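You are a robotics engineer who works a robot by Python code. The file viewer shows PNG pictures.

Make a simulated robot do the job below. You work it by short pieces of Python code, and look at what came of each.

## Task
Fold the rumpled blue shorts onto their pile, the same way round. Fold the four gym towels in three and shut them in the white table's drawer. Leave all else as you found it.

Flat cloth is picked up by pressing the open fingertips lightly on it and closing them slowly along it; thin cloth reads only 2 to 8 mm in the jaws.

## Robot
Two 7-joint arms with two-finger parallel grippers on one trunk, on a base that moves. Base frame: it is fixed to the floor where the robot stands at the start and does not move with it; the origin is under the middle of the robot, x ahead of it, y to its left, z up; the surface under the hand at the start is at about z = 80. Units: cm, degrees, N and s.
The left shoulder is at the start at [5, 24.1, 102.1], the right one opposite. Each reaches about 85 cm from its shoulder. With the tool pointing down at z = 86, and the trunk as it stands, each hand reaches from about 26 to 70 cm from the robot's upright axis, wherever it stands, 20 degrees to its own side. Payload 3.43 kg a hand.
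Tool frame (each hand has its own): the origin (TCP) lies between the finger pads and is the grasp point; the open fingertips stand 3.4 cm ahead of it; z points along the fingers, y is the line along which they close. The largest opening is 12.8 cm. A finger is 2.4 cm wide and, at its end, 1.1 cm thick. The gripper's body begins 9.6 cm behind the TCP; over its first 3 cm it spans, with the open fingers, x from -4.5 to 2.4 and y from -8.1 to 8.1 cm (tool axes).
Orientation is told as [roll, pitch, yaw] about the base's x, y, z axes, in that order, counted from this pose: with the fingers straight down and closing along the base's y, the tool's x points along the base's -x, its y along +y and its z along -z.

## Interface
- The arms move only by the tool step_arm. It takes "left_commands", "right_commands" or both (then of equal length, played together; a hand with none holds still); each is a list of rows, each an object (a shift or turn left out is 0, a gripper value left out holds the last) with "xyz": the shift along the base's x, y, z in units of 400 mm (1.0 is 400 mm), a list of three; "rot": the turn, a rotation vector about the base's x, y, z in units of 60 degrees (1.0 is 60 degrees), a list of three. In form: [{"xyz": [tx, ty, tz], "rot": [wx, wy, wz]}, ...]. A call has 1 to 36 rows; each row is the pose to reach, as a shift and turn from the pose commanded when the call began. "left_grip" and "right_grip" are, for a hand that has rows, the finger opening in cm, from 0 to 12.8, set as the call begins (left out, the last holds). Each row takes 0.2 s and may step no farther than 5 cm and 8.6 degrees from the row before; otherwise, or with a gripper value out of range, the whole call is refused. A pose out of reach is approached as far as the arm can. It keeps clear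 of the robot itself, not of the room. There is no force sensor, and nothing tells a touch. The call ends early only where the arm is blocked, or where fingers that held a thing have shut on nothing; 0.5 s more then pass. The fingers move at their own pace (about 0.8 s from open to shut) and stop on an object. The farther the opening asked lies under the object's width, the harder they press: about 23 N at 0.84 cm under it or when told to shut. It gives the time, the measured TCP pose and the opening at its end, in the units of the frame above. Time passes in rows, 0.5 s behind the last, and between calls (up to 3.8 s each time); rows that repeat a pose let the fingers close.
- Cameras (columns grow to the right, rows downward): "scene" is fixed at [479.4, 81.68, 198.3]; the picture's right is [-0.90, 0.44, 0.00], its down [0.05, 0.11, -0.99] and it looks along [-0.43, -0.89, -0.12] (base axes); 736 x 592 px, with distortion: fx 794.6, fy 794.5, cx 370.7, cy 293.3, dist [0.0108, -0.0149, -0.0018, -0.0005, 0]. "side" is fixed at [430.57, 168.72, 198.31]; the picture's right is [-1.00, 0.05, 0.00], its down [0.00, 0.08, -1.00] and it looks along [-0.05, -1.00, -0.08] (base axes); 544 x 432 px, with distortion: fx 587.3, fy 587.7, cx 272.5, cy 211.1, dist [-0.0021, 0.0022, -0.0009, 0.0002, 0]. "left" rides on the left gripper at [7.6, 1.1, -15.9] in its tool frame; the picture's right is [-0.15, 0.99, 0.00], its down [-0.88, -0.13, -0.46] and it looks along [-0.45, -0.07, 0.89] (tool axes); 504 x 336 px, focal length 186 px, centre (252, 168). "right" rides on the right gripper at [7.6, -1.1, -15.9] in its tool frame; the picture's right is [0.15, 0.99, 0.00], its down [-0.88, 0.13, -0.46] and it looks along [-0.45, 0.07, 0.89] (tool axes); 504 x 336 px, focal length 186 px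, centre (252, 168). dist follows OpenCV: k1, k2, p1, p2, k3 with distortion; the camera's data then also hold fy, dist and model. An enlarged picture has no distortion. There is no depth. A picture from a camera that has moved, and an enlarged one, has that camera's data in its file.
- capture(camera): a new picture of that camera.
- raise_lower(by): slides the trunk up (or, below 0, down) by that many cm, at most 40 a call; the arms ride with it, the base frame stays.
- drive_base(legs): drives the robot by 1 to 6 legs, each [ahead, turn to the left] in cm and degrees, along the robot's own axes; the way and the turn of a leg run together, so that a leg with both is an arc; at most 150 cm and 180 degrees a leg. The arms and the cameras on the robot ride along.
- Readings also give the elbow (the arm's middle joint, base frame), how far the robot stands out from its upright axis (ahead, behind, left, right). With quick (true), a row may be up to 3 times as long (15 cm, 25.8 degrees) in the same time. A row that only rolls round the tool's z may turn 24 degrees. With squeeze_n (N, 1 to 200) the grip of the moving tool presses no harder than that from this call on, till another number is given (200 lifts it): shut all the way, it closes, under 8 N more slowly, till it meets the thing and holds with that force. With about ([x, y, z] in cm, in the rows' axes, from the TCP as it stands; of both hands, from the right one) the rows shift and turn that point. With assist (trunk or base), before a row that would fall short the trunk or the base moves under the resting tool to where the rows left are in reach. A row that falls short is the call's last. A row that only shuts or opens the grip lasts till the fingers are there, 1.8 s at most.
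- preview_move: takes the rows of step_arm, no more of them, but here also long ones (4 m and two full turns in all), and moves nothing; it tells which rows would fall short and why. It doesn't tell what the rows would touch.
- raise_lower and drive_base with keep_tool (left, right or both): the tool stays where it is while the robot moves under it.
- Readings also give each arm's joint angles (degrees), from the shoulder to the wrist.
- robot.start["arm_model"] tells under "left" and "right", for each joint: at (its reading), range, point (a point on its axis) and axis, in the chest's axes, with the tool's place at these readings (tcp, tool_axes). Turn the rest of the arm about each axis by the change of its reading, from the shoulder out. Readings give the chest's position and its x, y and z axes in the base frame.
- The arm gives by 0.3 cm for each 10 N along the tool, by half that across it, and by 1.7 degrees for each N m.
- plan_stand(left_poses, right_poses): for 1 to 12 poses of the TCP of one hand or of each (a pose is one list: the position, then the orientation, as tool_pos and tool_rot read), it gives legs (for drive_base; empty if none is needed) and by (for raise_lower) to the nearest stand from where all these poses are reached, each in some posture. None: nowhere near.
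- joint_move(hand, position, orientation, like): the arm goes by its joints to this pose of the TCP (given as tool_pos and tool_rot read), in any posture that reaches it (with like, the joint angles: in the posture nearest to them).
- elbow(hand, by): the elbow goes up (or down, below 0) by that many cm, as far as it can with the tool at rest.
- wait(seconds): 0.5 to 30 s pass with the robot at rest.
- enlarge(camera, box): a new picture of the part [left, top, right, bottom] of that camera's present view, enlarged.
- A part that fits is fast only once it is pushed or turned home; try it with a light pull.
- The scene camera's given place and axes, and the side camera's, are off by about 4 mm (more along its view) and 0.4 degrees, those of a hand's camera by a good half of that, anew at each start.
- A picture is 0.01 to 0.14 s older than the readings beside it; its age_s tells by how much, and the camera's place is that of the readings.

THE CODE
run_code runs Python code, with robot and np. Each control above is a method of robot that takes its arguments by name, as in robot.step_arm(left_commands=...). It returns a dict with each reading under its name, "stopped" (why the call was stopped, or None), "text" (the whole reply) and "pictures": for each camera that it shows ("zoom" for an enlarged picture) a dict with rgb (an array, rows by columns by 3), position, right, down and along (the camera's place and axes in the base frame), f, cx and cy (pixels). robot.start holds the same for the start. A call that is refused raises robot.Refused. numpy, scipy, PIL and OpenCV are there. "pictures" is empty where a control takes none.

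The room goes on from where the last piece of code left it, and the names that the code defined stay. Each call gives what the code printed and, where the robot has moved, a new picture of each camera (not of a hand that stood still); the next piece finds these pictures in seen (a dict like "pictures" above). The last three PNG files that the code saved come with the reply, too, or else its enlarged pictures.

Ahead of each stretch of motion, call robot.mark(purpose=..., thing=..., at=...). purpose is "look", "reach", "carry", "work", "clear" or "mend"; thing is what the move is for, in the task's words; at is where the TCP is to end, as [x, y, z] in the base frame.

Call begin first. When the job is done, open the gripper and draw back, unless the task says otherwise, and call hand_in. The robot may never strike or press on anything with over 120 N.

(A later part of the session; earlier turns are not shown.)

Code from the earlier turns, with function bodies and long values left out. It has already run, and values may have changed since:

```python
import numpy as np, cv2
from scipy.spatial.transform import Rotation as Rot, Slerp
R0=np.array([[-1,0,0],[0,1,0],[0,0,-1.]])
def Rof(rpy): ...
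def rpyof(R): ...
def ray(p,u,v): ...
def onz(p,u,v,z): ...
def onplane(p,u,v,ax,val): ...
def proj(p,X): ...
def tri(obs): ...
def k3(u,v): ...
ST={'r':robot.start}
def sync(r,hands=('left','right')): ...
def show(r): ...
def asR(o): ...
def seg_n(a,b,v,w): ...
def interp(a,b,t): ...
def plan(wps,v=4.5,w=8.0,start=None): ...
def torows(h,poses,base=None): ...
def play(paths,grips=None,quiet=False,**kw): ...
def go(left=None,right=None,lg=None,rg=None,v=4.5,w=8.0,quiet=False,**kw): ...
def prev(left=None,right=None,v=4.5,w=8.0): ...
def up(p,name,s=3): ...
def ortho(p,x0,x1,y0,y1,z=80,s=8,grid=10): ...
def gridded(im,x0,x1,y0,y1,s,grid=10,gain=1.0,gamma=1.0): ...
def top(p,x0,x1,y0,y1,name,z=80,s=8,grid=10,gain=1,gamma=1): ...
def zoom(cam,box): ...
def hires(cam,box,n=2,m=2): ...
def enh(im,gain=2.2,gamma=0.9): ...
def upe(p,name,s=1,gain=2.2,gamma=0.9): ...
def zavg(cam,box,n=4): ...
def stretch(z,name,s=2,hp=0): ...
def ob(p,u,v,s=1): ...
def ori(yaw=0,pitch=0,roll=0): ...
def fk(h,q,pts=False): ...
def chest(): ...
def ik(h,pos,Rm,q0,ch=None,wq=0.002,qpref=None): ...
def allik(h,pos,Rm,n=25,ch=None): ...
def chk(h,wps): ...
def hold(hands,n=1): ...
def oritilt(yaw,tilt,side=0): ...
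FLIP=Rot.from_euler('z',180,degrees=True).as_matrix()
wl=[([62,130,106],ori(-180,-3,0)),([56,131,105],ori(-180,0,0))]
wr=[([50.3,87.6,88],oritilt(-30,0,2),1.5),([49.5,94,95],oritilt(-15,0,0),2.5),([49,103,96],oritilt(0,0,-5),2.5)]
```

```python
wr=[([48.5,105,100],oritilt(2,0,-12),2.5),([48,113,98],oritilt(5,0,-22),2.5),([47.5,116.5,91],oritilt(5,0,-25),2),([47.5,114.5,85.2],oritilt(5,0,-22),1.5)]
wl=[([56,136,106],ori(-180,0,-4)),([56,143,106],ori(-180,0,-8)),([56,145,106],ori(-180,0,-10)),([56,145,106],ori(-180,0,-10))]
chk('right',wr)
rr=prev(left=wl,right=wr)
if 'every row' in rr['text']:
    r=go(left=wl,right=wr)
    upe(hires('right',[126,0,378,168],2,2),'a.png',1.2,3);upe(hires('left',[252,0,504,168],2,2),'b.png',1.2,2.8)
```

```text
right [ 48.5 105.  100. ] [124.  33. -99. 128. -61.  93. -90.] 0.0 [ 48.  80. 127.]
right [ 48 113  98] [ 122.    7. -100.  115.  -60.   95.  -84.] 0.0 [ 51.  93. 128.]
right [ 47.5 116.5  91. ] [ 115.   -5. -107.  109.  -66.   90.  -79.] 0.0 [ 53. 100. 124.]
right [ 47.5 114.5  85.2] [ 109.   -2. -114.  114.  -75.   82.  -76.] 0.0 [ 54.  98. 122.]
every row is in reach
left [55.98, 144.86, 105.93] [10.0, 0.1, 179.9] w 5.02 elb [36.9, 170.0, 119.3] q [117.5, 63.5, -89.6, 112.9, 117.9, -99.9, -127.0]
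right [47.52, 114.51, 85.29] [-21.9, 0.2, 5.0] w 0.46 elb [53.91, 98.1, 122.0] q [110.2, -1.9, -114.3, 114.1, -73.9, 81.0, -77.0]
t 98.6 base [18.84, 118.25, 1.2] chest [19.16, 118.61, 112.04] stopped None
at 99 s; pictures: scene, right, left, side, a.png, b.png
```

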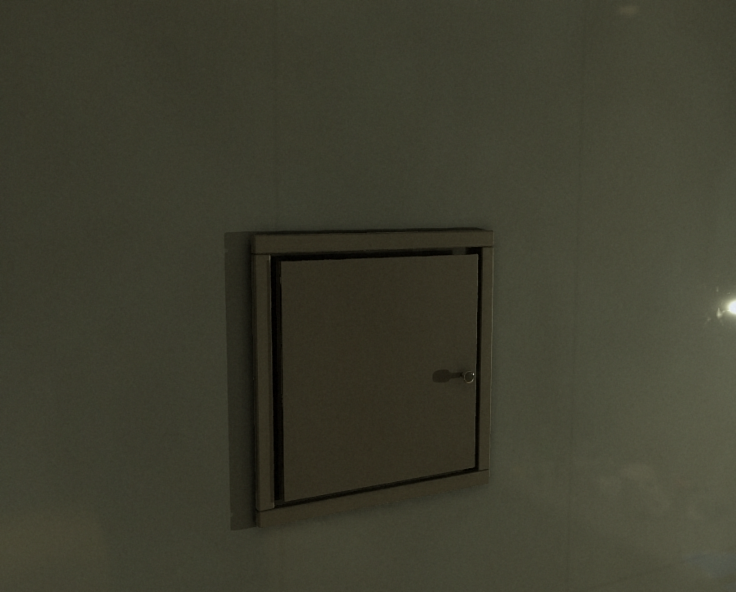

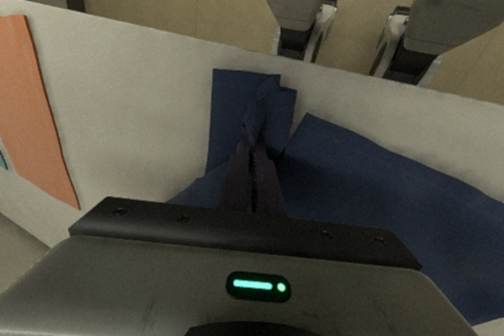

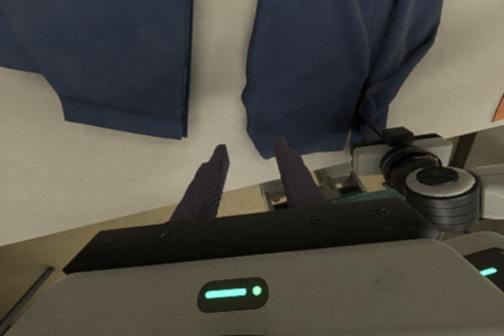

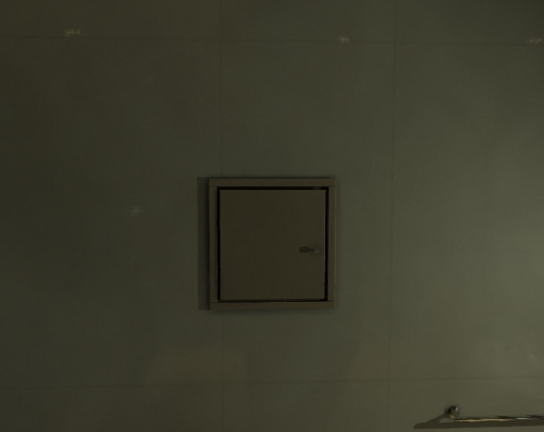

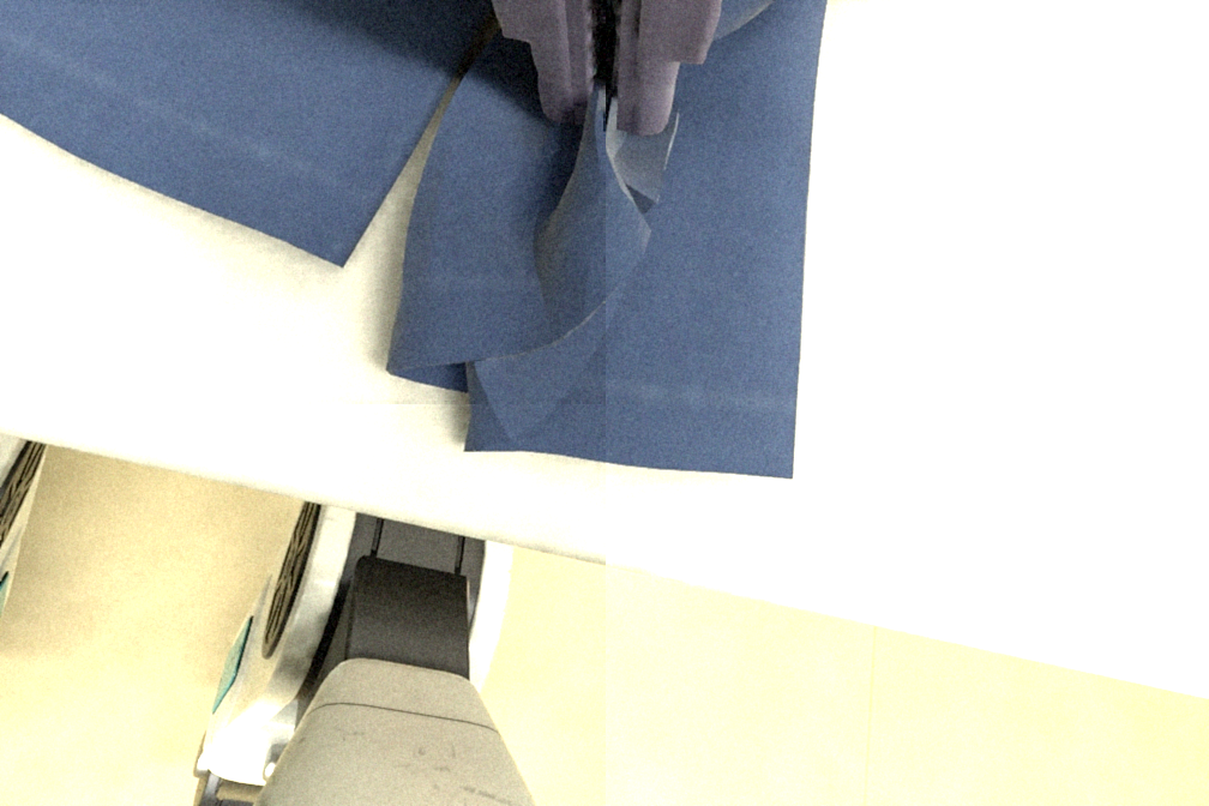

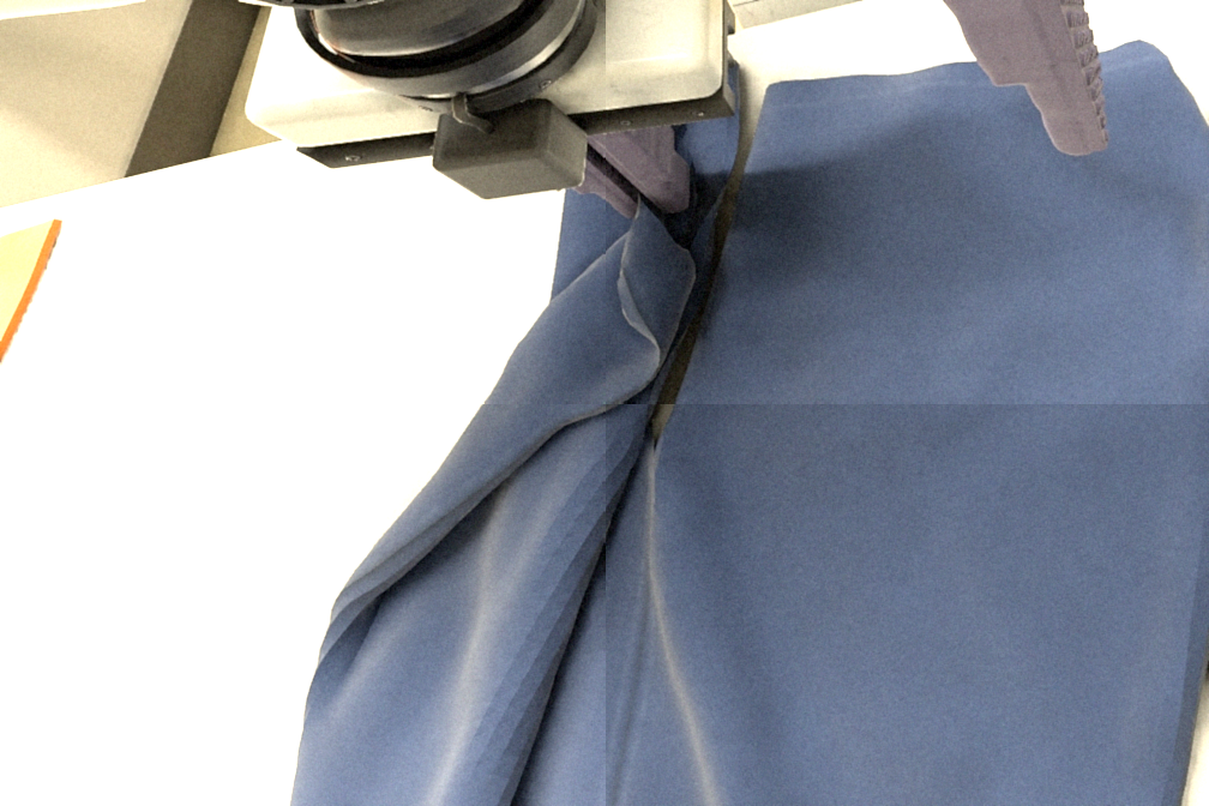

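```python
wr=[([47.5,110,90],oritilt(3,0,-12),2),([48,101,89],oritilt(-5,0,4),2.5),([48,98,84.4],oritilt(-8,0,8),1.5)]
wl=[([56,143,106],ori(-180,0,-10)),([55,136,104],ori(-188,0,-10)),([54,132,103],ori(-195,0,-10))]
r=go(left=wl,right=wr,quiet=True)
robot.mark(purpose='clear',thing='blue shorts (right hem corner)',at=[48,97,90])
r=play(hold(['right'],1),{'right':3.5},quiet=True)
robot.mark(purpose='reach',thing='blue shorts (right waist corner and hem corner)',at=[78,96,100])
wr=[([48,97,90],oritilt(-8,0,8),2),([78,95,101],oritilt(0,10,0))]
wl=[([54,130,103],ori(-198,0,-10)),([50,112,99],oritilt(-45,12)@FLIP)]
chk('left',wl);chk('right',wr)
rr=prev(left=wl,right=wr)
if 'every row' in rr['text']:
    r=go(left=wl,right=wr,rg=6)
    GL=hires('left',[168,0,504,224],2,2); GR=hires('right',[126,0,504,210],3,2)
    top(GL,36,98,80,150,'a.png',z=80.5,s=16,grid=5,gain=2.6);top(GR,36,98,80,150,'b.png',z=80.5,s=16,grid=5,gain=2.6)
```

```text
left [ 54 130 103] [ 115.   42.  -89.  118.  117.  -86. -121.] 0.0 [ 45. 163. 122.]
left [ 50 112  99] [ 115.    6.  -90.  113.  103.  -77. -120.] 0.0 [ 52. 145. 125.]
right [48 97 90] [ 114.   70. -112.  141.  -82.   77. -102.] 0.96 [ 37.  66. 116.]
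right [ 78  95 101] [ 114.   37. -106.   75.  -78.   85. -142.] 0.0 [ 49.  78. 122.]
every row is in reach
left [50.02, 111.87, 98.98] [-0.1, 11.9, 134.9] w 5.02 elb [51.8, 144.7, 124.9] q [114.8, 6.1, -90.3, 112.4, 103.4, -77.0, -119.7]
right [77.96, 95.02, 101.06] [0.0, -9.8, -0.1] w 5.97 elb [48.9, 78.6, 123.1] q [116.6, 35.7, -111.2, 75.1, -74.1, 83.2, -142.7]
t 105.2 base [18.83, 118.25, 1.2] chest [19.16, 118.61, 111.93] stopped None
at 105 s; pictures: scene, right, left, side, a.png, b.png
```

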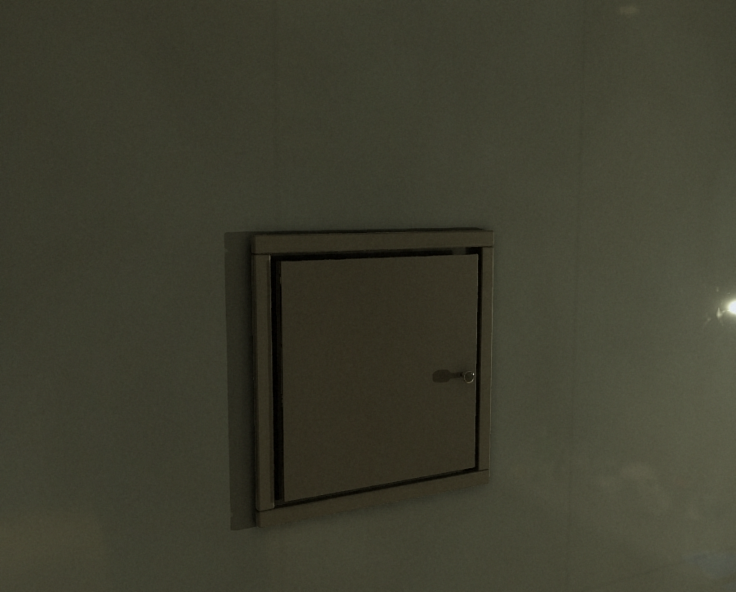

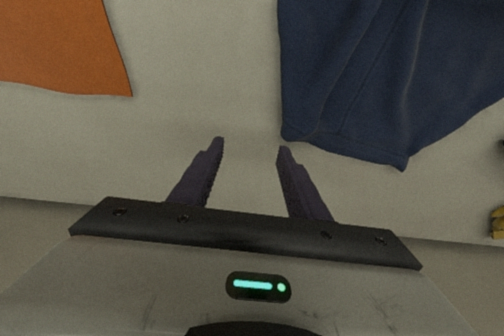

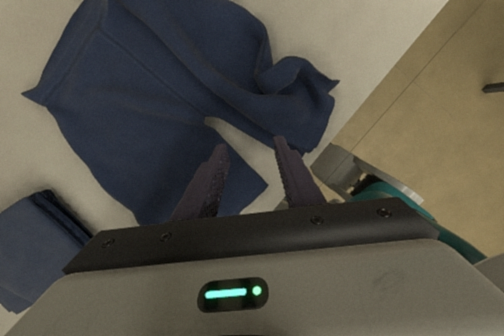

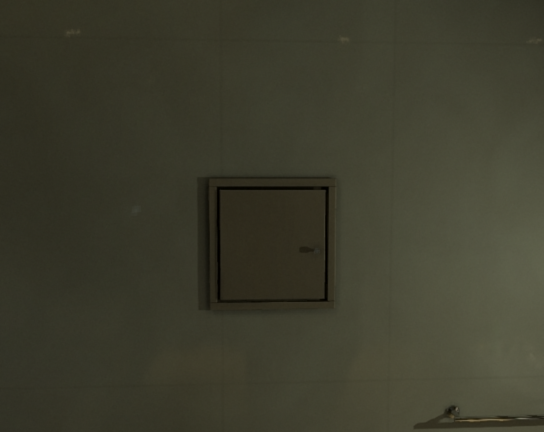

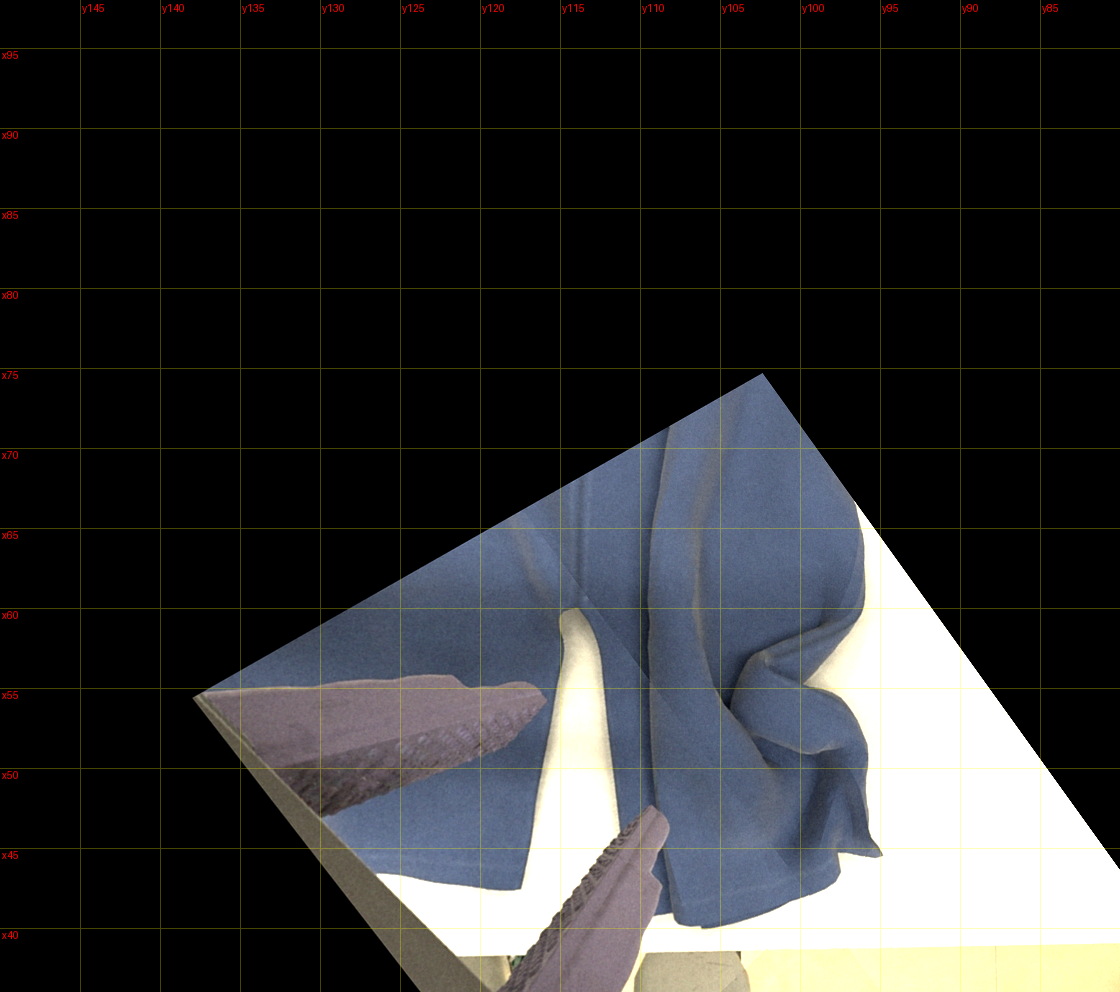

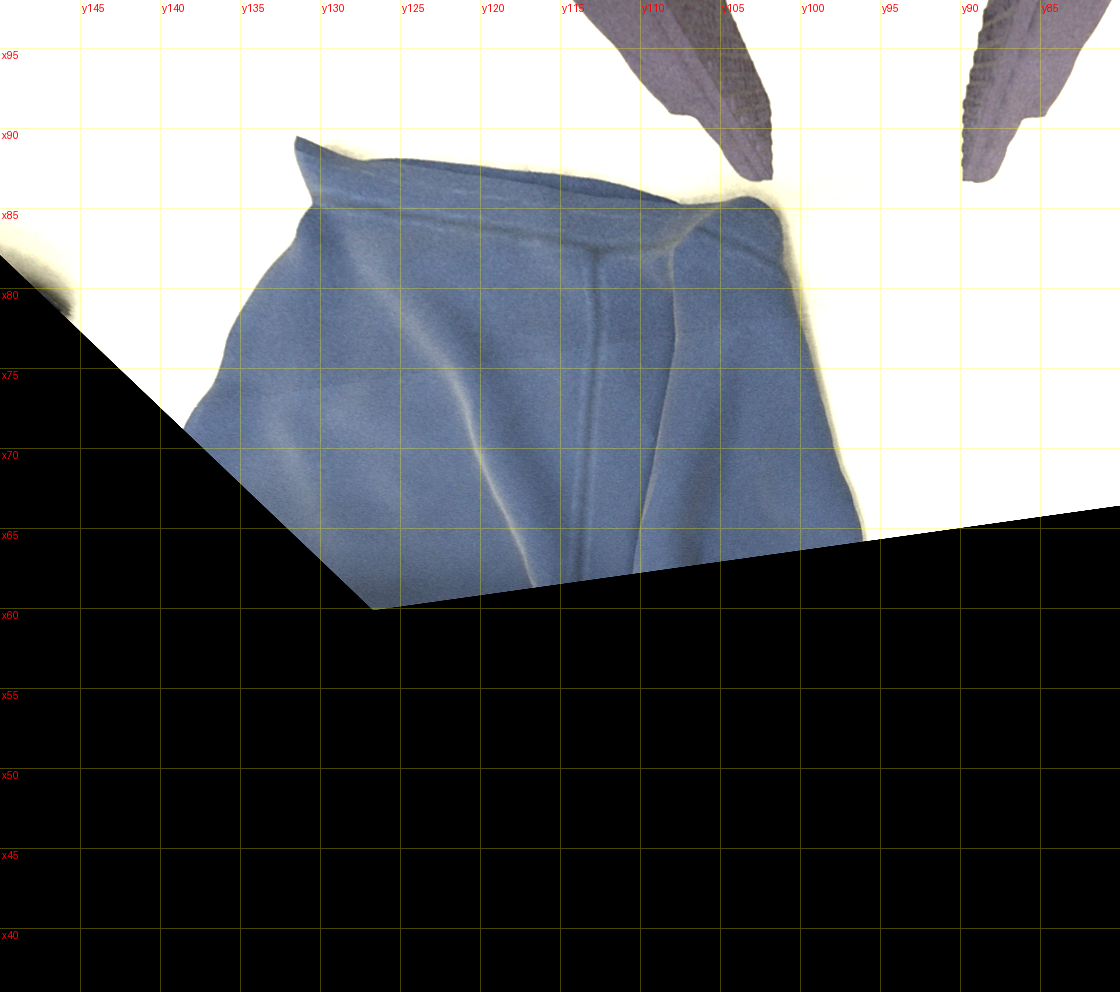

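```python
Zh=zavg('left',[262,44,346,128],2); upe(Zh,'a.png',2.6,3.0)
wl=[([46.5,100,90],oritilt(-48,18)@FLIP)]
wr=[([82.5,102.3,90],oritilt(0,10,2))]
chk('left',wl);chk('right',wr)
rr=prev(left=wl,right=wr)
if 'every row' in rr['text']:
    r=go(left=wl,right=wr,rg=5.2,lg=5.5)
    Zh2=hires('left',[190,60,316,172],2,2); upe(Zh2,'b.png',1.4,3.0)
    Zw=hires('right',[190,80,358,192],2,2); top(Zw,72,92,92,116,'c.png',z=81,s=36,grid=2,gain=3)
```

```text
left [ 46.5 100.   90. ] [ 108.  -17.  -99.  102.   87.  -67. -108.] 0.0 [ 52. 133. 121.]
right [ 82.5 102.3  90. ] [ 103.   23. -112.   63.  -76.   71. -142.] 0.0 [ 54.  85. 118.]
every row is in reach
left [46.54, 99.85, 89.94] [-0.1, 17.8, 131.8] w 5.51 elb [51.7, 132.4, 120.3] q [107.3, -17.1, -98.4, 101.4, 86.4, -67.5, -108.3]
right [82.47, 102.32, 90.0] [1.9, -9.9, -0.1] w 5.17 elb [53.7, 84.9, 117.4] q [102.3, 22.8, -111.6, 62.7, -76.8, 71.8, -141.4]
t 106.6 base [18.84, 118.25, 1.2] chest [19.17, 118.61, 111.92] stopped None
at 107 s; pictures: scene, right, left, side, a.png, b.png, c.png
```

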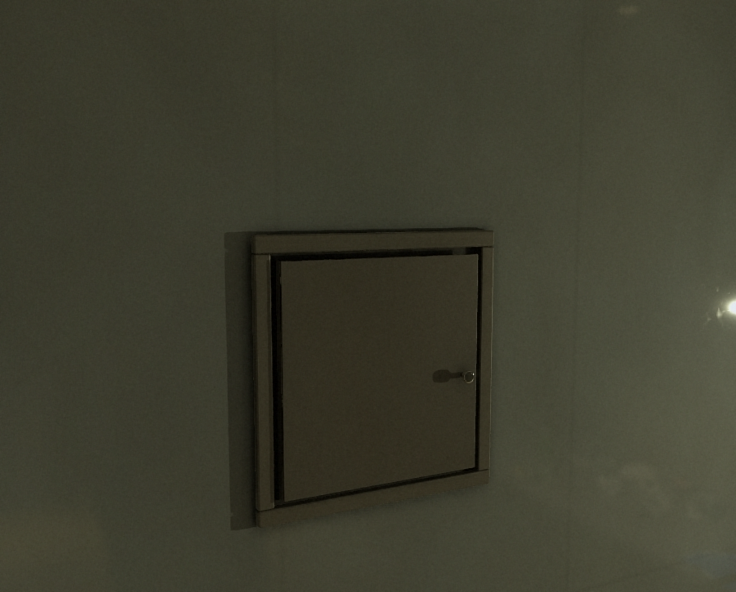

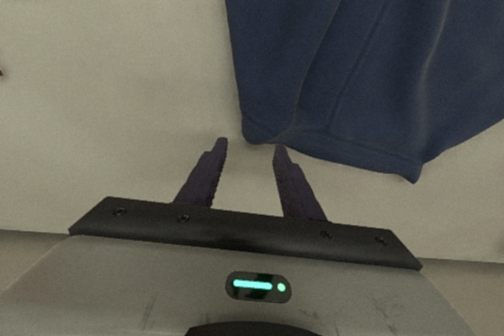

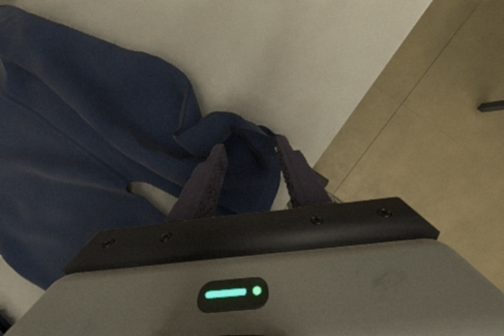

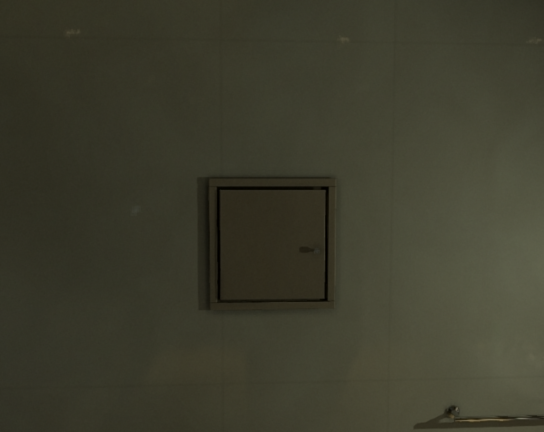

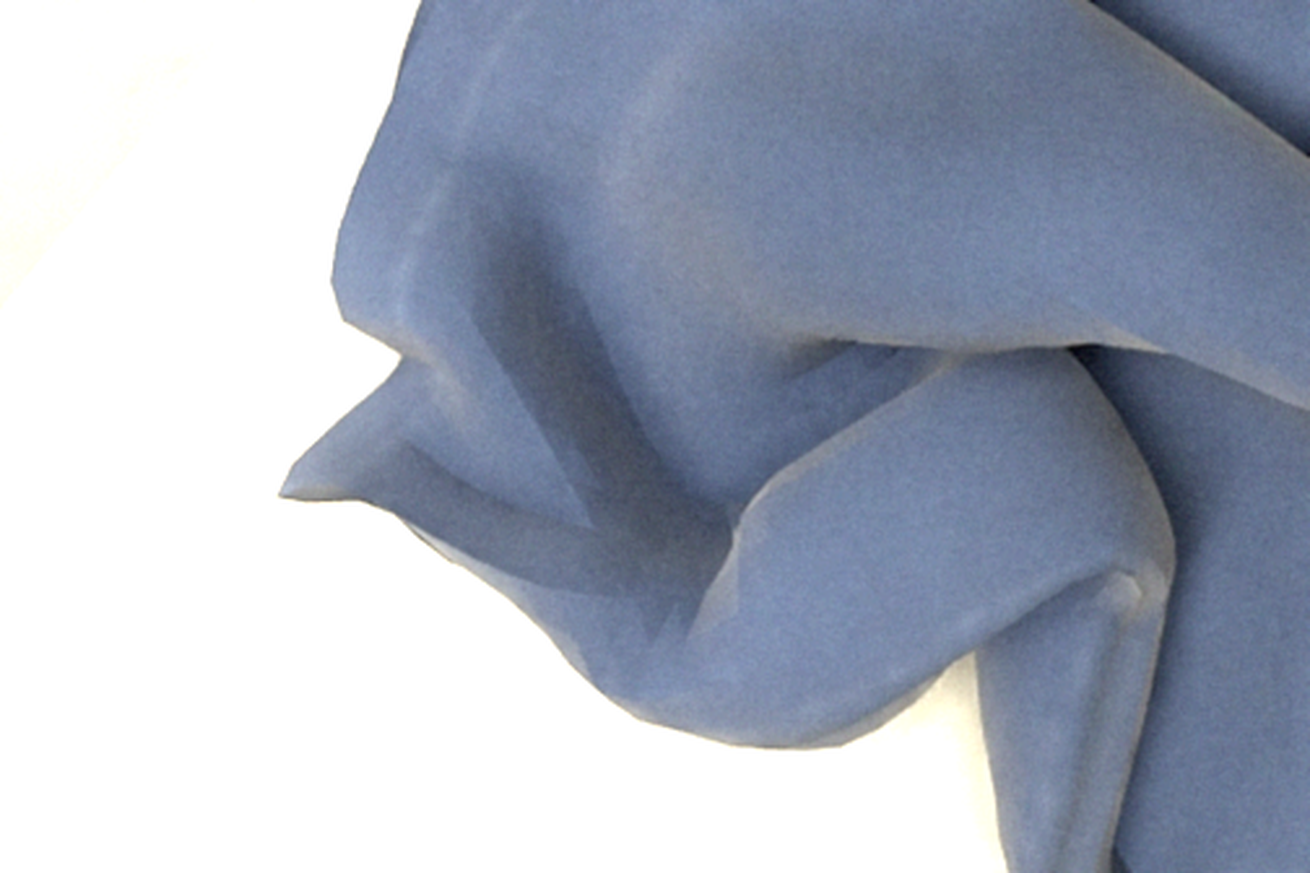

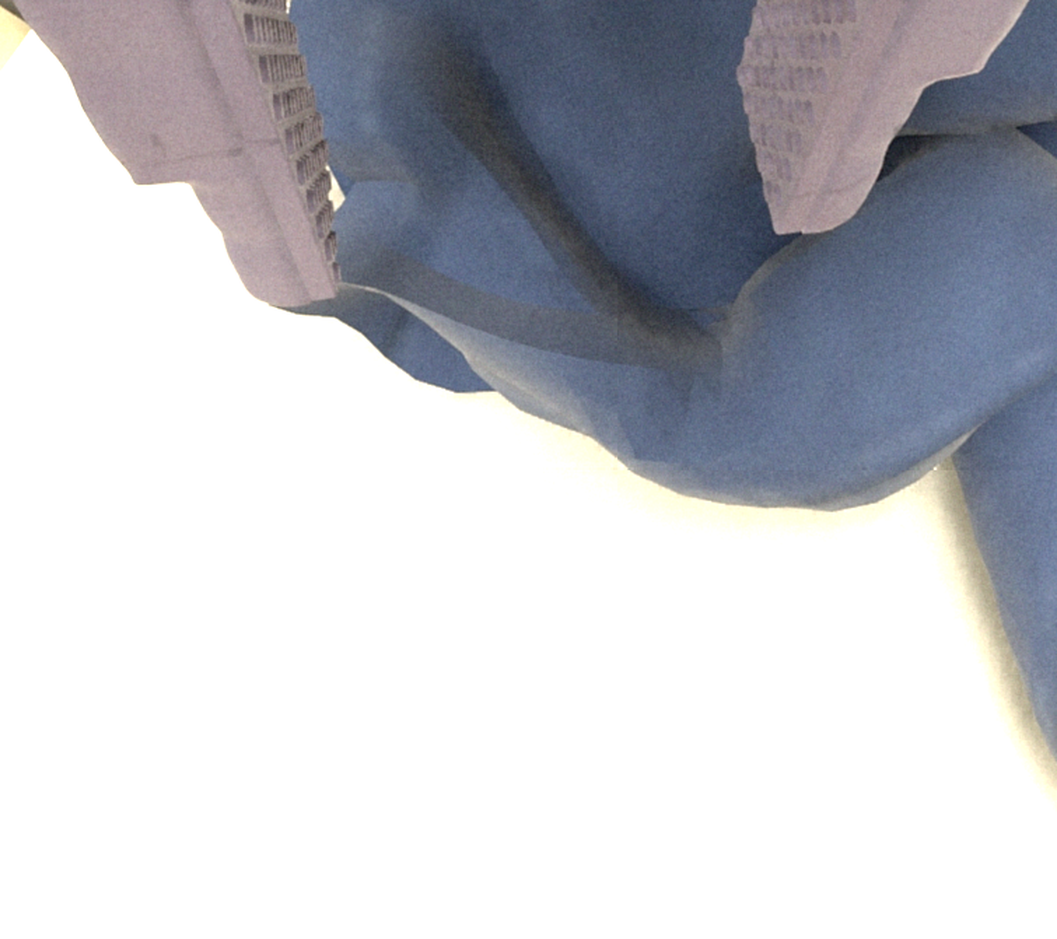

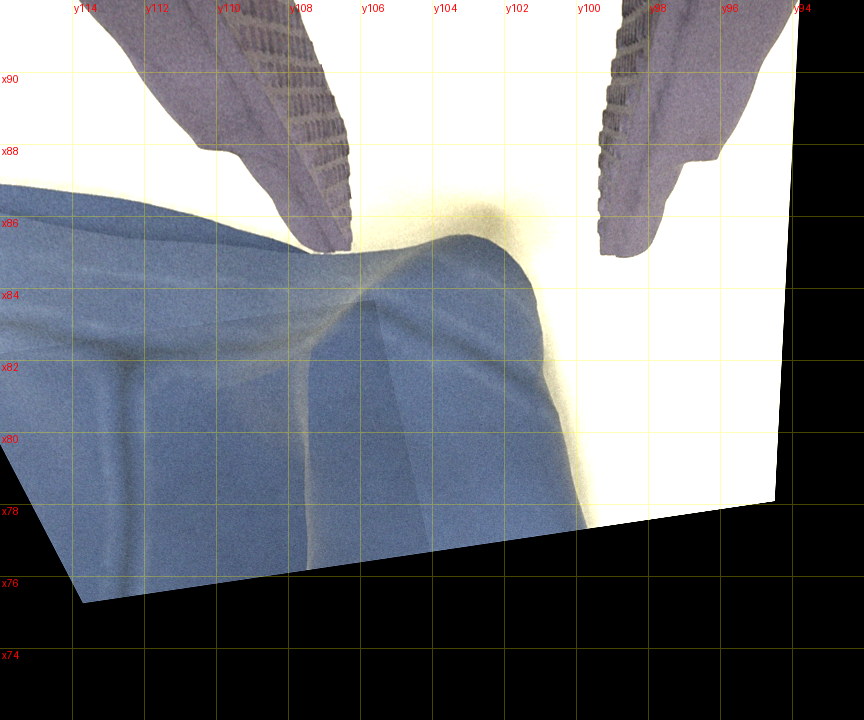

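```python
for k,o in {'tip':[ob(Zh,280,495,2.6),ob(Zh2,265,300,1.4)],'notch':[ob(Zh,403,357,2.6),ob(Zh2,352,190,1.4)],'e1':[ob(Zh,640,718,2.6),ob(Zh2,630,468,1.4)],'e2':[ob(Zh,840,745,2.6),ob(Zh2,833,511,1.4)],'crease':[ob(Zh,735,530,2.6),ob(Zh2,735,305,1.4)],'r':[ob(Zh,410,447,2.6),ob(Zh2,400,258,1.4)]}.items():
    X,e=tri(o); print(k,X,np.array(e))
top(Zh2,38,58,90,108,'a.png',z=80.5,s=40,grid=2,gain=3);top(Zh,38,58,90,108,'b.png',z=82,s=40,grid=2,gain=3)
```

```text
tip [44.85 95.52 82.18] [1.27 2.12]
notch [44.79 97.75 80.84] [0.65 1.38]
e1 [51.3  96.44 81.78] [ 6.9  11.84]
e2 [54.26 97.78 81.43] [1.22 1.88]
crease [50.97 99.53 82.82] [1.05 1.68]
r [46.15 97.28 82.41] [1.38 2.74]
at 107 s; pictures: a.png, b.png
```

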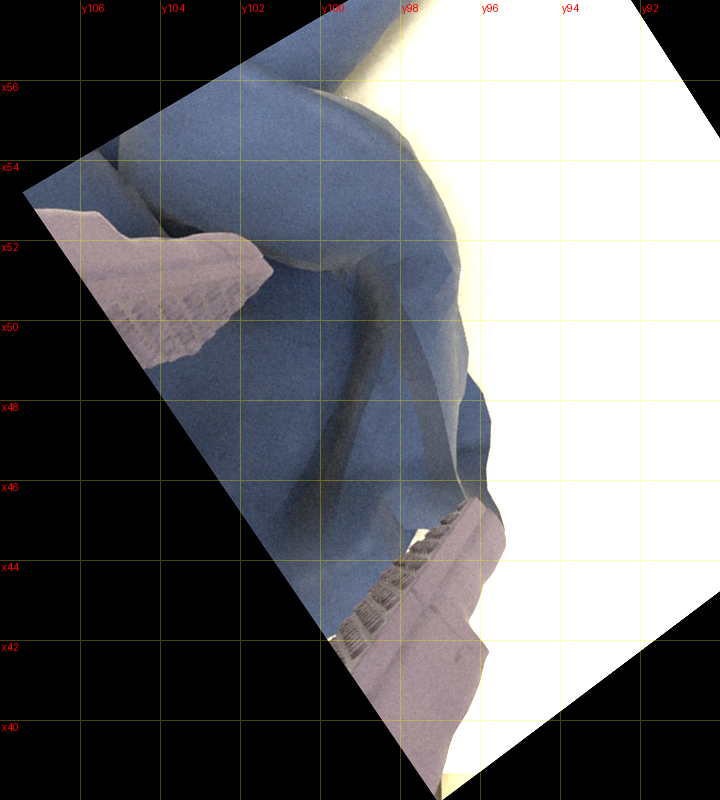

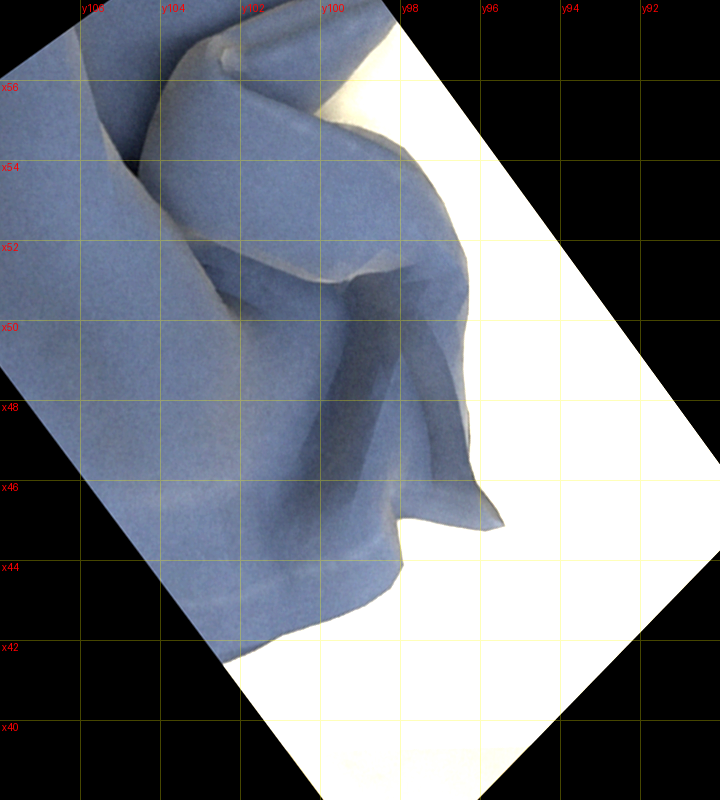

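```python
TZ=80.0
def at_tip(x,y,Rm,press=0.12,h=0.0):
    z=Rm[:,2]; xt=Rm[:,0]
    p=np.array([x,y,0.])-3.4*z
    p[2]=TZ-3.4*z[2]+0.95*abs(xt[2])-press+h
    return p
Rl=oritilt(-48,24)@FLIP; Rr=oritilt(0,10,3)
pl=at_tip(46.7,96.6,Rl,0.1); pr=at_tip(83.2,102.4,Rr,0.0)
wl=[(pl+[0,0,3.5],Rl,2.5),(pl,Rl,1.0)]; wr=[(pr+[0,0,3.5],Rr,2.5),(pr,Rr,1.0)]
chk('left',wl);chk('right',wr)
rr=prev(left=wl,right=wr)
if 'every row' in rr['text']:
    r=go(left=wl,right=wr,rg=5.0); print(pl,pr)
    upe(zoom('left',[170,100,338,212]),'a.png',2,3);upe(zoom('right',[170,100,338,212]),'b.png',2,3)
```

```text
left [45.77 97.63 86.89] [  98.  -20. -100.  102.   71.  -70. -101.] 0.0 [ 52. 131. 116.]
left [45.77 97.63 83.39] [  90.  -20. -103.  101.   64.  -71. -101.] 0.0 [ 52. 131. 112.]
right [ 82.61 102.22  87.01] [  99.   23. -112.   62.  -78.   68. -142.] 0.0 [ 54.  85. 116.]
right [ 82.61 102.22  83.51] [  96.   23. -113.   62.  -79.   65. -142.] 0.0 [ 54.  85. 114.]
left hand would fall short: row 2, 3, 4, 5, 6 (row 2: the arm would meet the robot's body; short by 1.0 cm and 1.0 degrees; the last pose is in reach with the trunk moved by 10.0 cm; with assist the robot looks for a place from which the rows are in reach)
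at 107 s; pictures: scene, side
```

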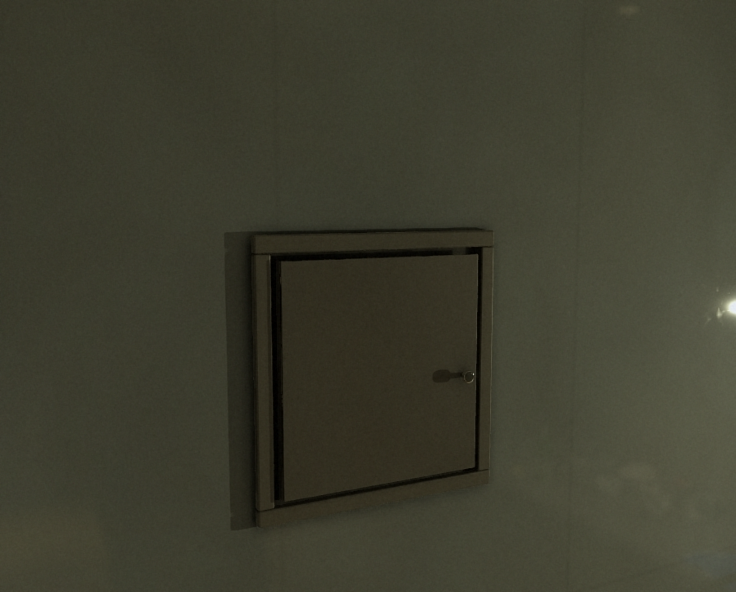

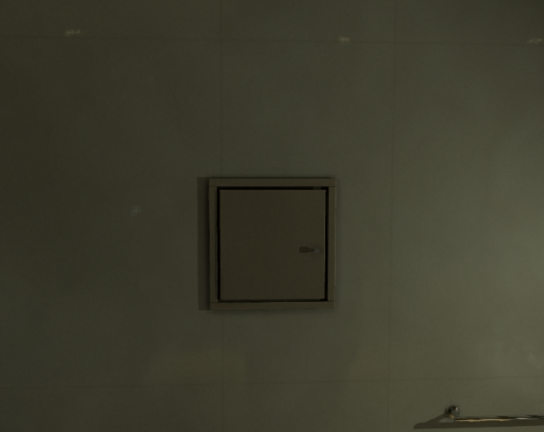

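```python
for yaw,tl in ((-58,19),(-65,20),(-72,20)):
    Rl=oritilt(yaw,tl)@FLIP
    pl=at_tip(46.7,96.7,Rl,0.1)
    wl=[(pl+[0,0,3.5],Rl,2.5),(pl,Rl,1.0)]
    chk('left',wl)
    rr=prev(left=wl,right=wr)
    if 'every row' in rr['text']:
        r=go(left=wl,right=wr,rg=5.0,lg=5.6); print(yaw,pl,pr)
        upe(zoom('left',[170,100,338,212]),'a.png',2,3);upe(zoom('right',[170,100,338,212]),'b.png',2,3)
        break
```

```text
left [46.11 97.64 86.92] [ 103.  -20. -102.   98.   83.  -62. -117.] 0.0 [ 52. 131. 118.]
left [46.11 97.64 83.42] [  96.  -20. -105.   97.   76.  -63. -116.] 0.0 [ 52. 131. 115.]
every row is in reach
left [46.07, 97.51, 83.73] [-0.5, 19.1, 121.8] w 5.51 elb [52.5, 132.0, 107.8] q [81.9, -17.9, -96.4, 97.1, 65.4, -77.1, -121.4]
right [82.66, 102.26, 83.76] [3.0, -10.1, -0.2] w 5.17 elb [54.2, 85.1, 114.3] q [95.9, 22.4, -113.0, 61.2, -78.8, 64.9, -141.8]
t 108.7 base [18.84, 118.25, 1.2] chest [19.09, 118.63, 112.08] stopped None
-58 [46.11 97.64 83.42] [ 82.61 102.22  83.51]
at 109 s; pictures: scene, right, left, side, a.png, b.png
```

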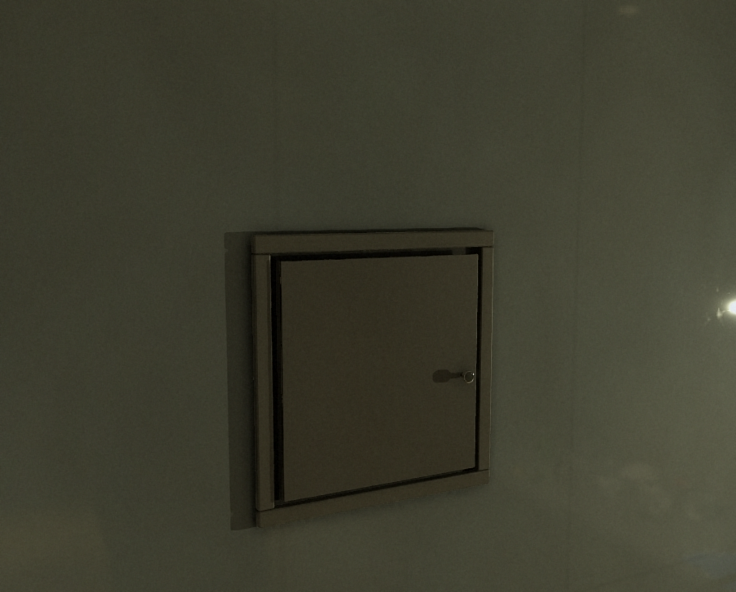

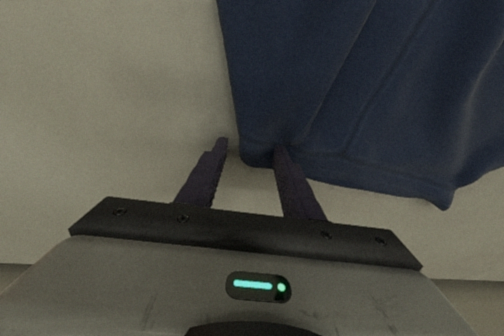

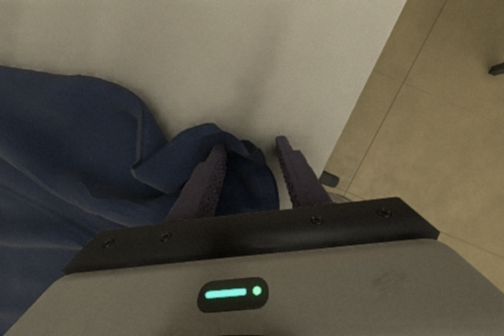

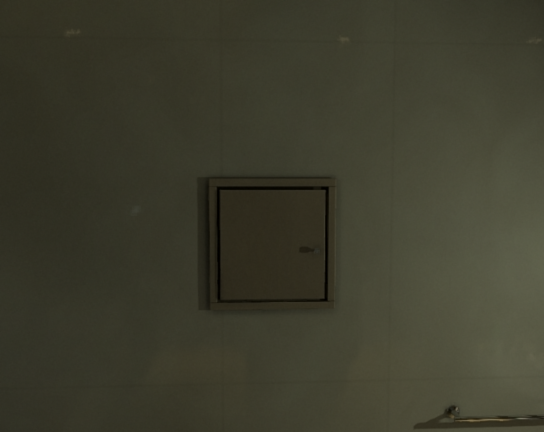

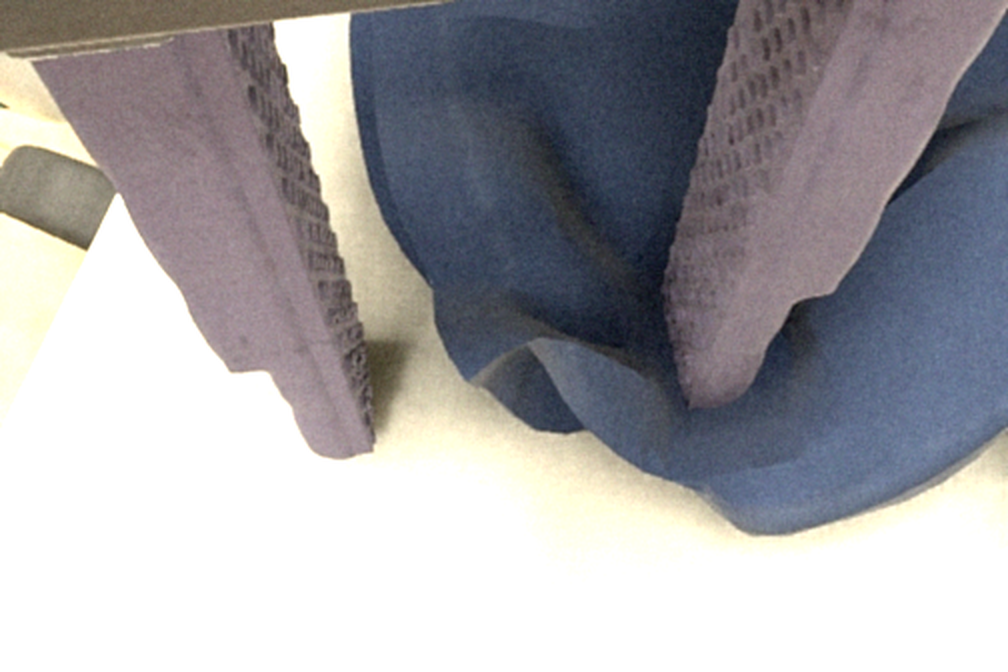

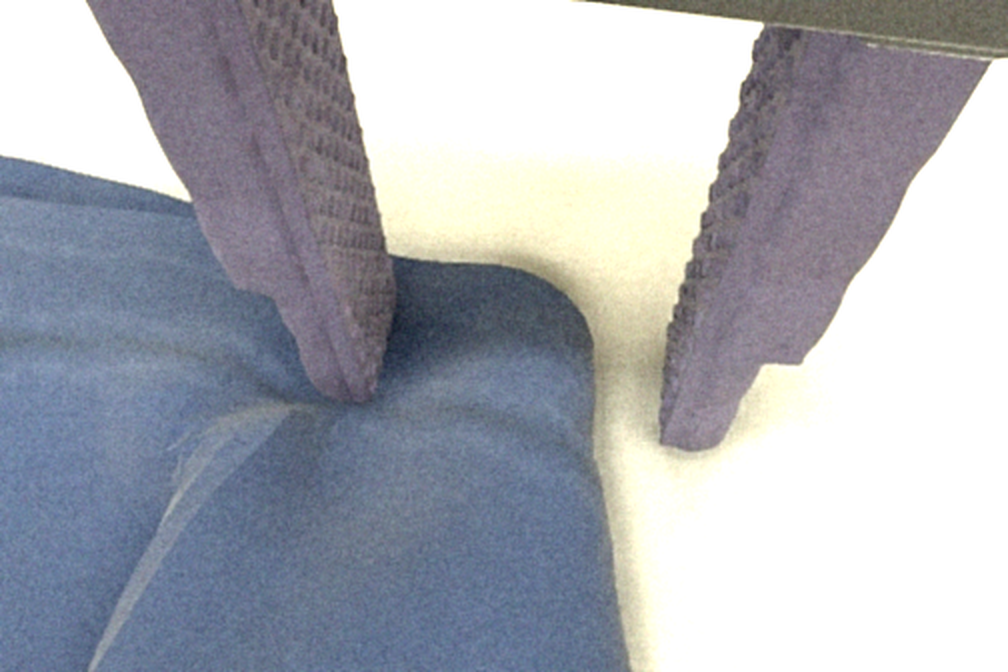

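```python
r=play(hold(['left','right'],1),{'left':0,'right':0},squeeze_n=30)
def tp(x,y,h,Rm): return np.array([x,y,TZ+h])-3.4*Rm[:,2]
def W(x,y,h,Rm,v=2.5): return (tp(x,y,h,Rm),Rm,v)
robot.mark(purpose='work',thing='blue shorts (fold leg onto leg)',at=[46,139,85])
wl=[W(46.7,97.5,5,oritilt(-55,18)@FLIP,1.5),W(46,102,15,oritilt(-35,10)@FLIP),W(46,113,23.5,oritilt(0,-3)@FLIP)]
wr=[W(83.4,102.6,3,oritilt(0,10,3)),W(84.3,105.5,7.5,oritilt(2,12,2)),W(85,112,10,oritilt(5,16,3))]
chk('left',wl);chk('right',wr)
rr=prev(left=wl,right=wr)
if 'every row' in rr['text'] and min(r['left_width'],r['right_width'])>0.15:
    r=go(left=wl,right=wr,squeeze_n=200)
    F={h:robot.capture(camera=h)['pictures'][h] for h in ('left','right')}
    upe(F['left'],'a.png',2.5,2.4);upe(F['right'],'b.png',2.5,2.6)
```

```text
left [46.13, 97.51, 83.85] [-0.3, 19.5, 122.0] w 0.84 elb [52.5, 132.2, 107.8] q [82.0, -17.6, -96.3, 97.4, 65.2, -76.9, -121.2]
right [82.68, 102.37, 83.89] [3.1, -10.3, 0.1] w 0.61 elb [54.2, 85.0, 114.3] q [96.0, 22.6, -112.9, 61.6, -78.9, 64.8, -141.9]
t 110.5 base [18.84, 118.25, 1.3] chest [19.09, 118.67, 112.05] stopped None
left [46.1  98.36 88.23] [  86.  -17.  -90.   99.   71.  -83. -119.] 0.0 [ 53. 132. 110.]
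left [ 45.52 102.34  98.35] [  96.  -18.  -76.   97.   87.  -99. -102.] 0.0 [ 53. 132. 115.]
left [ 46.18 113.   106.9 ] [ 103.   -2.  -66.  100.  110. -109.  -72.] 0.0 [ 54. 140. 120.]
right [ 82.81 102.42  86.34] [  98.   22. -112.   61.  -78.   68. -142.] 0.0 [ 54.  85. 116.]
right [ 83.6  105.36  90.82] [ 102.   18. -111.   59.  -77.   71. -142.] 0.0 [ 54.  87. 118.]
right [ 84.08 111.74  93.26] [ 103.   12. -109.   58.  -78.   69. -140.] 0.0 [ 55.  91. 119.]
every row is in reach
left [46.24, 112.9, 106.84] [0.1, -2.8, -179.9] w 0.46 elb [52.2, 142.0, 124.2] q [112.3, 0.9, -74.9, 99.8, 117.7, -99.5, -76.6]
right [84.05, 111.71, 93.28] [3.2, -16.0, 5.1] w 0.53 elb [54.8, 90.5, 118.4] q [103.2, 12.4, -108.5, 58.1, -78.7, 69.6, -139.8]
t 114.0 base [18.84, 118.25, 1.2] chest [19.19, 118.6, 112.0] stopped None
at 114 s; pictures: scene, right, left, side, a.png, b.png
```

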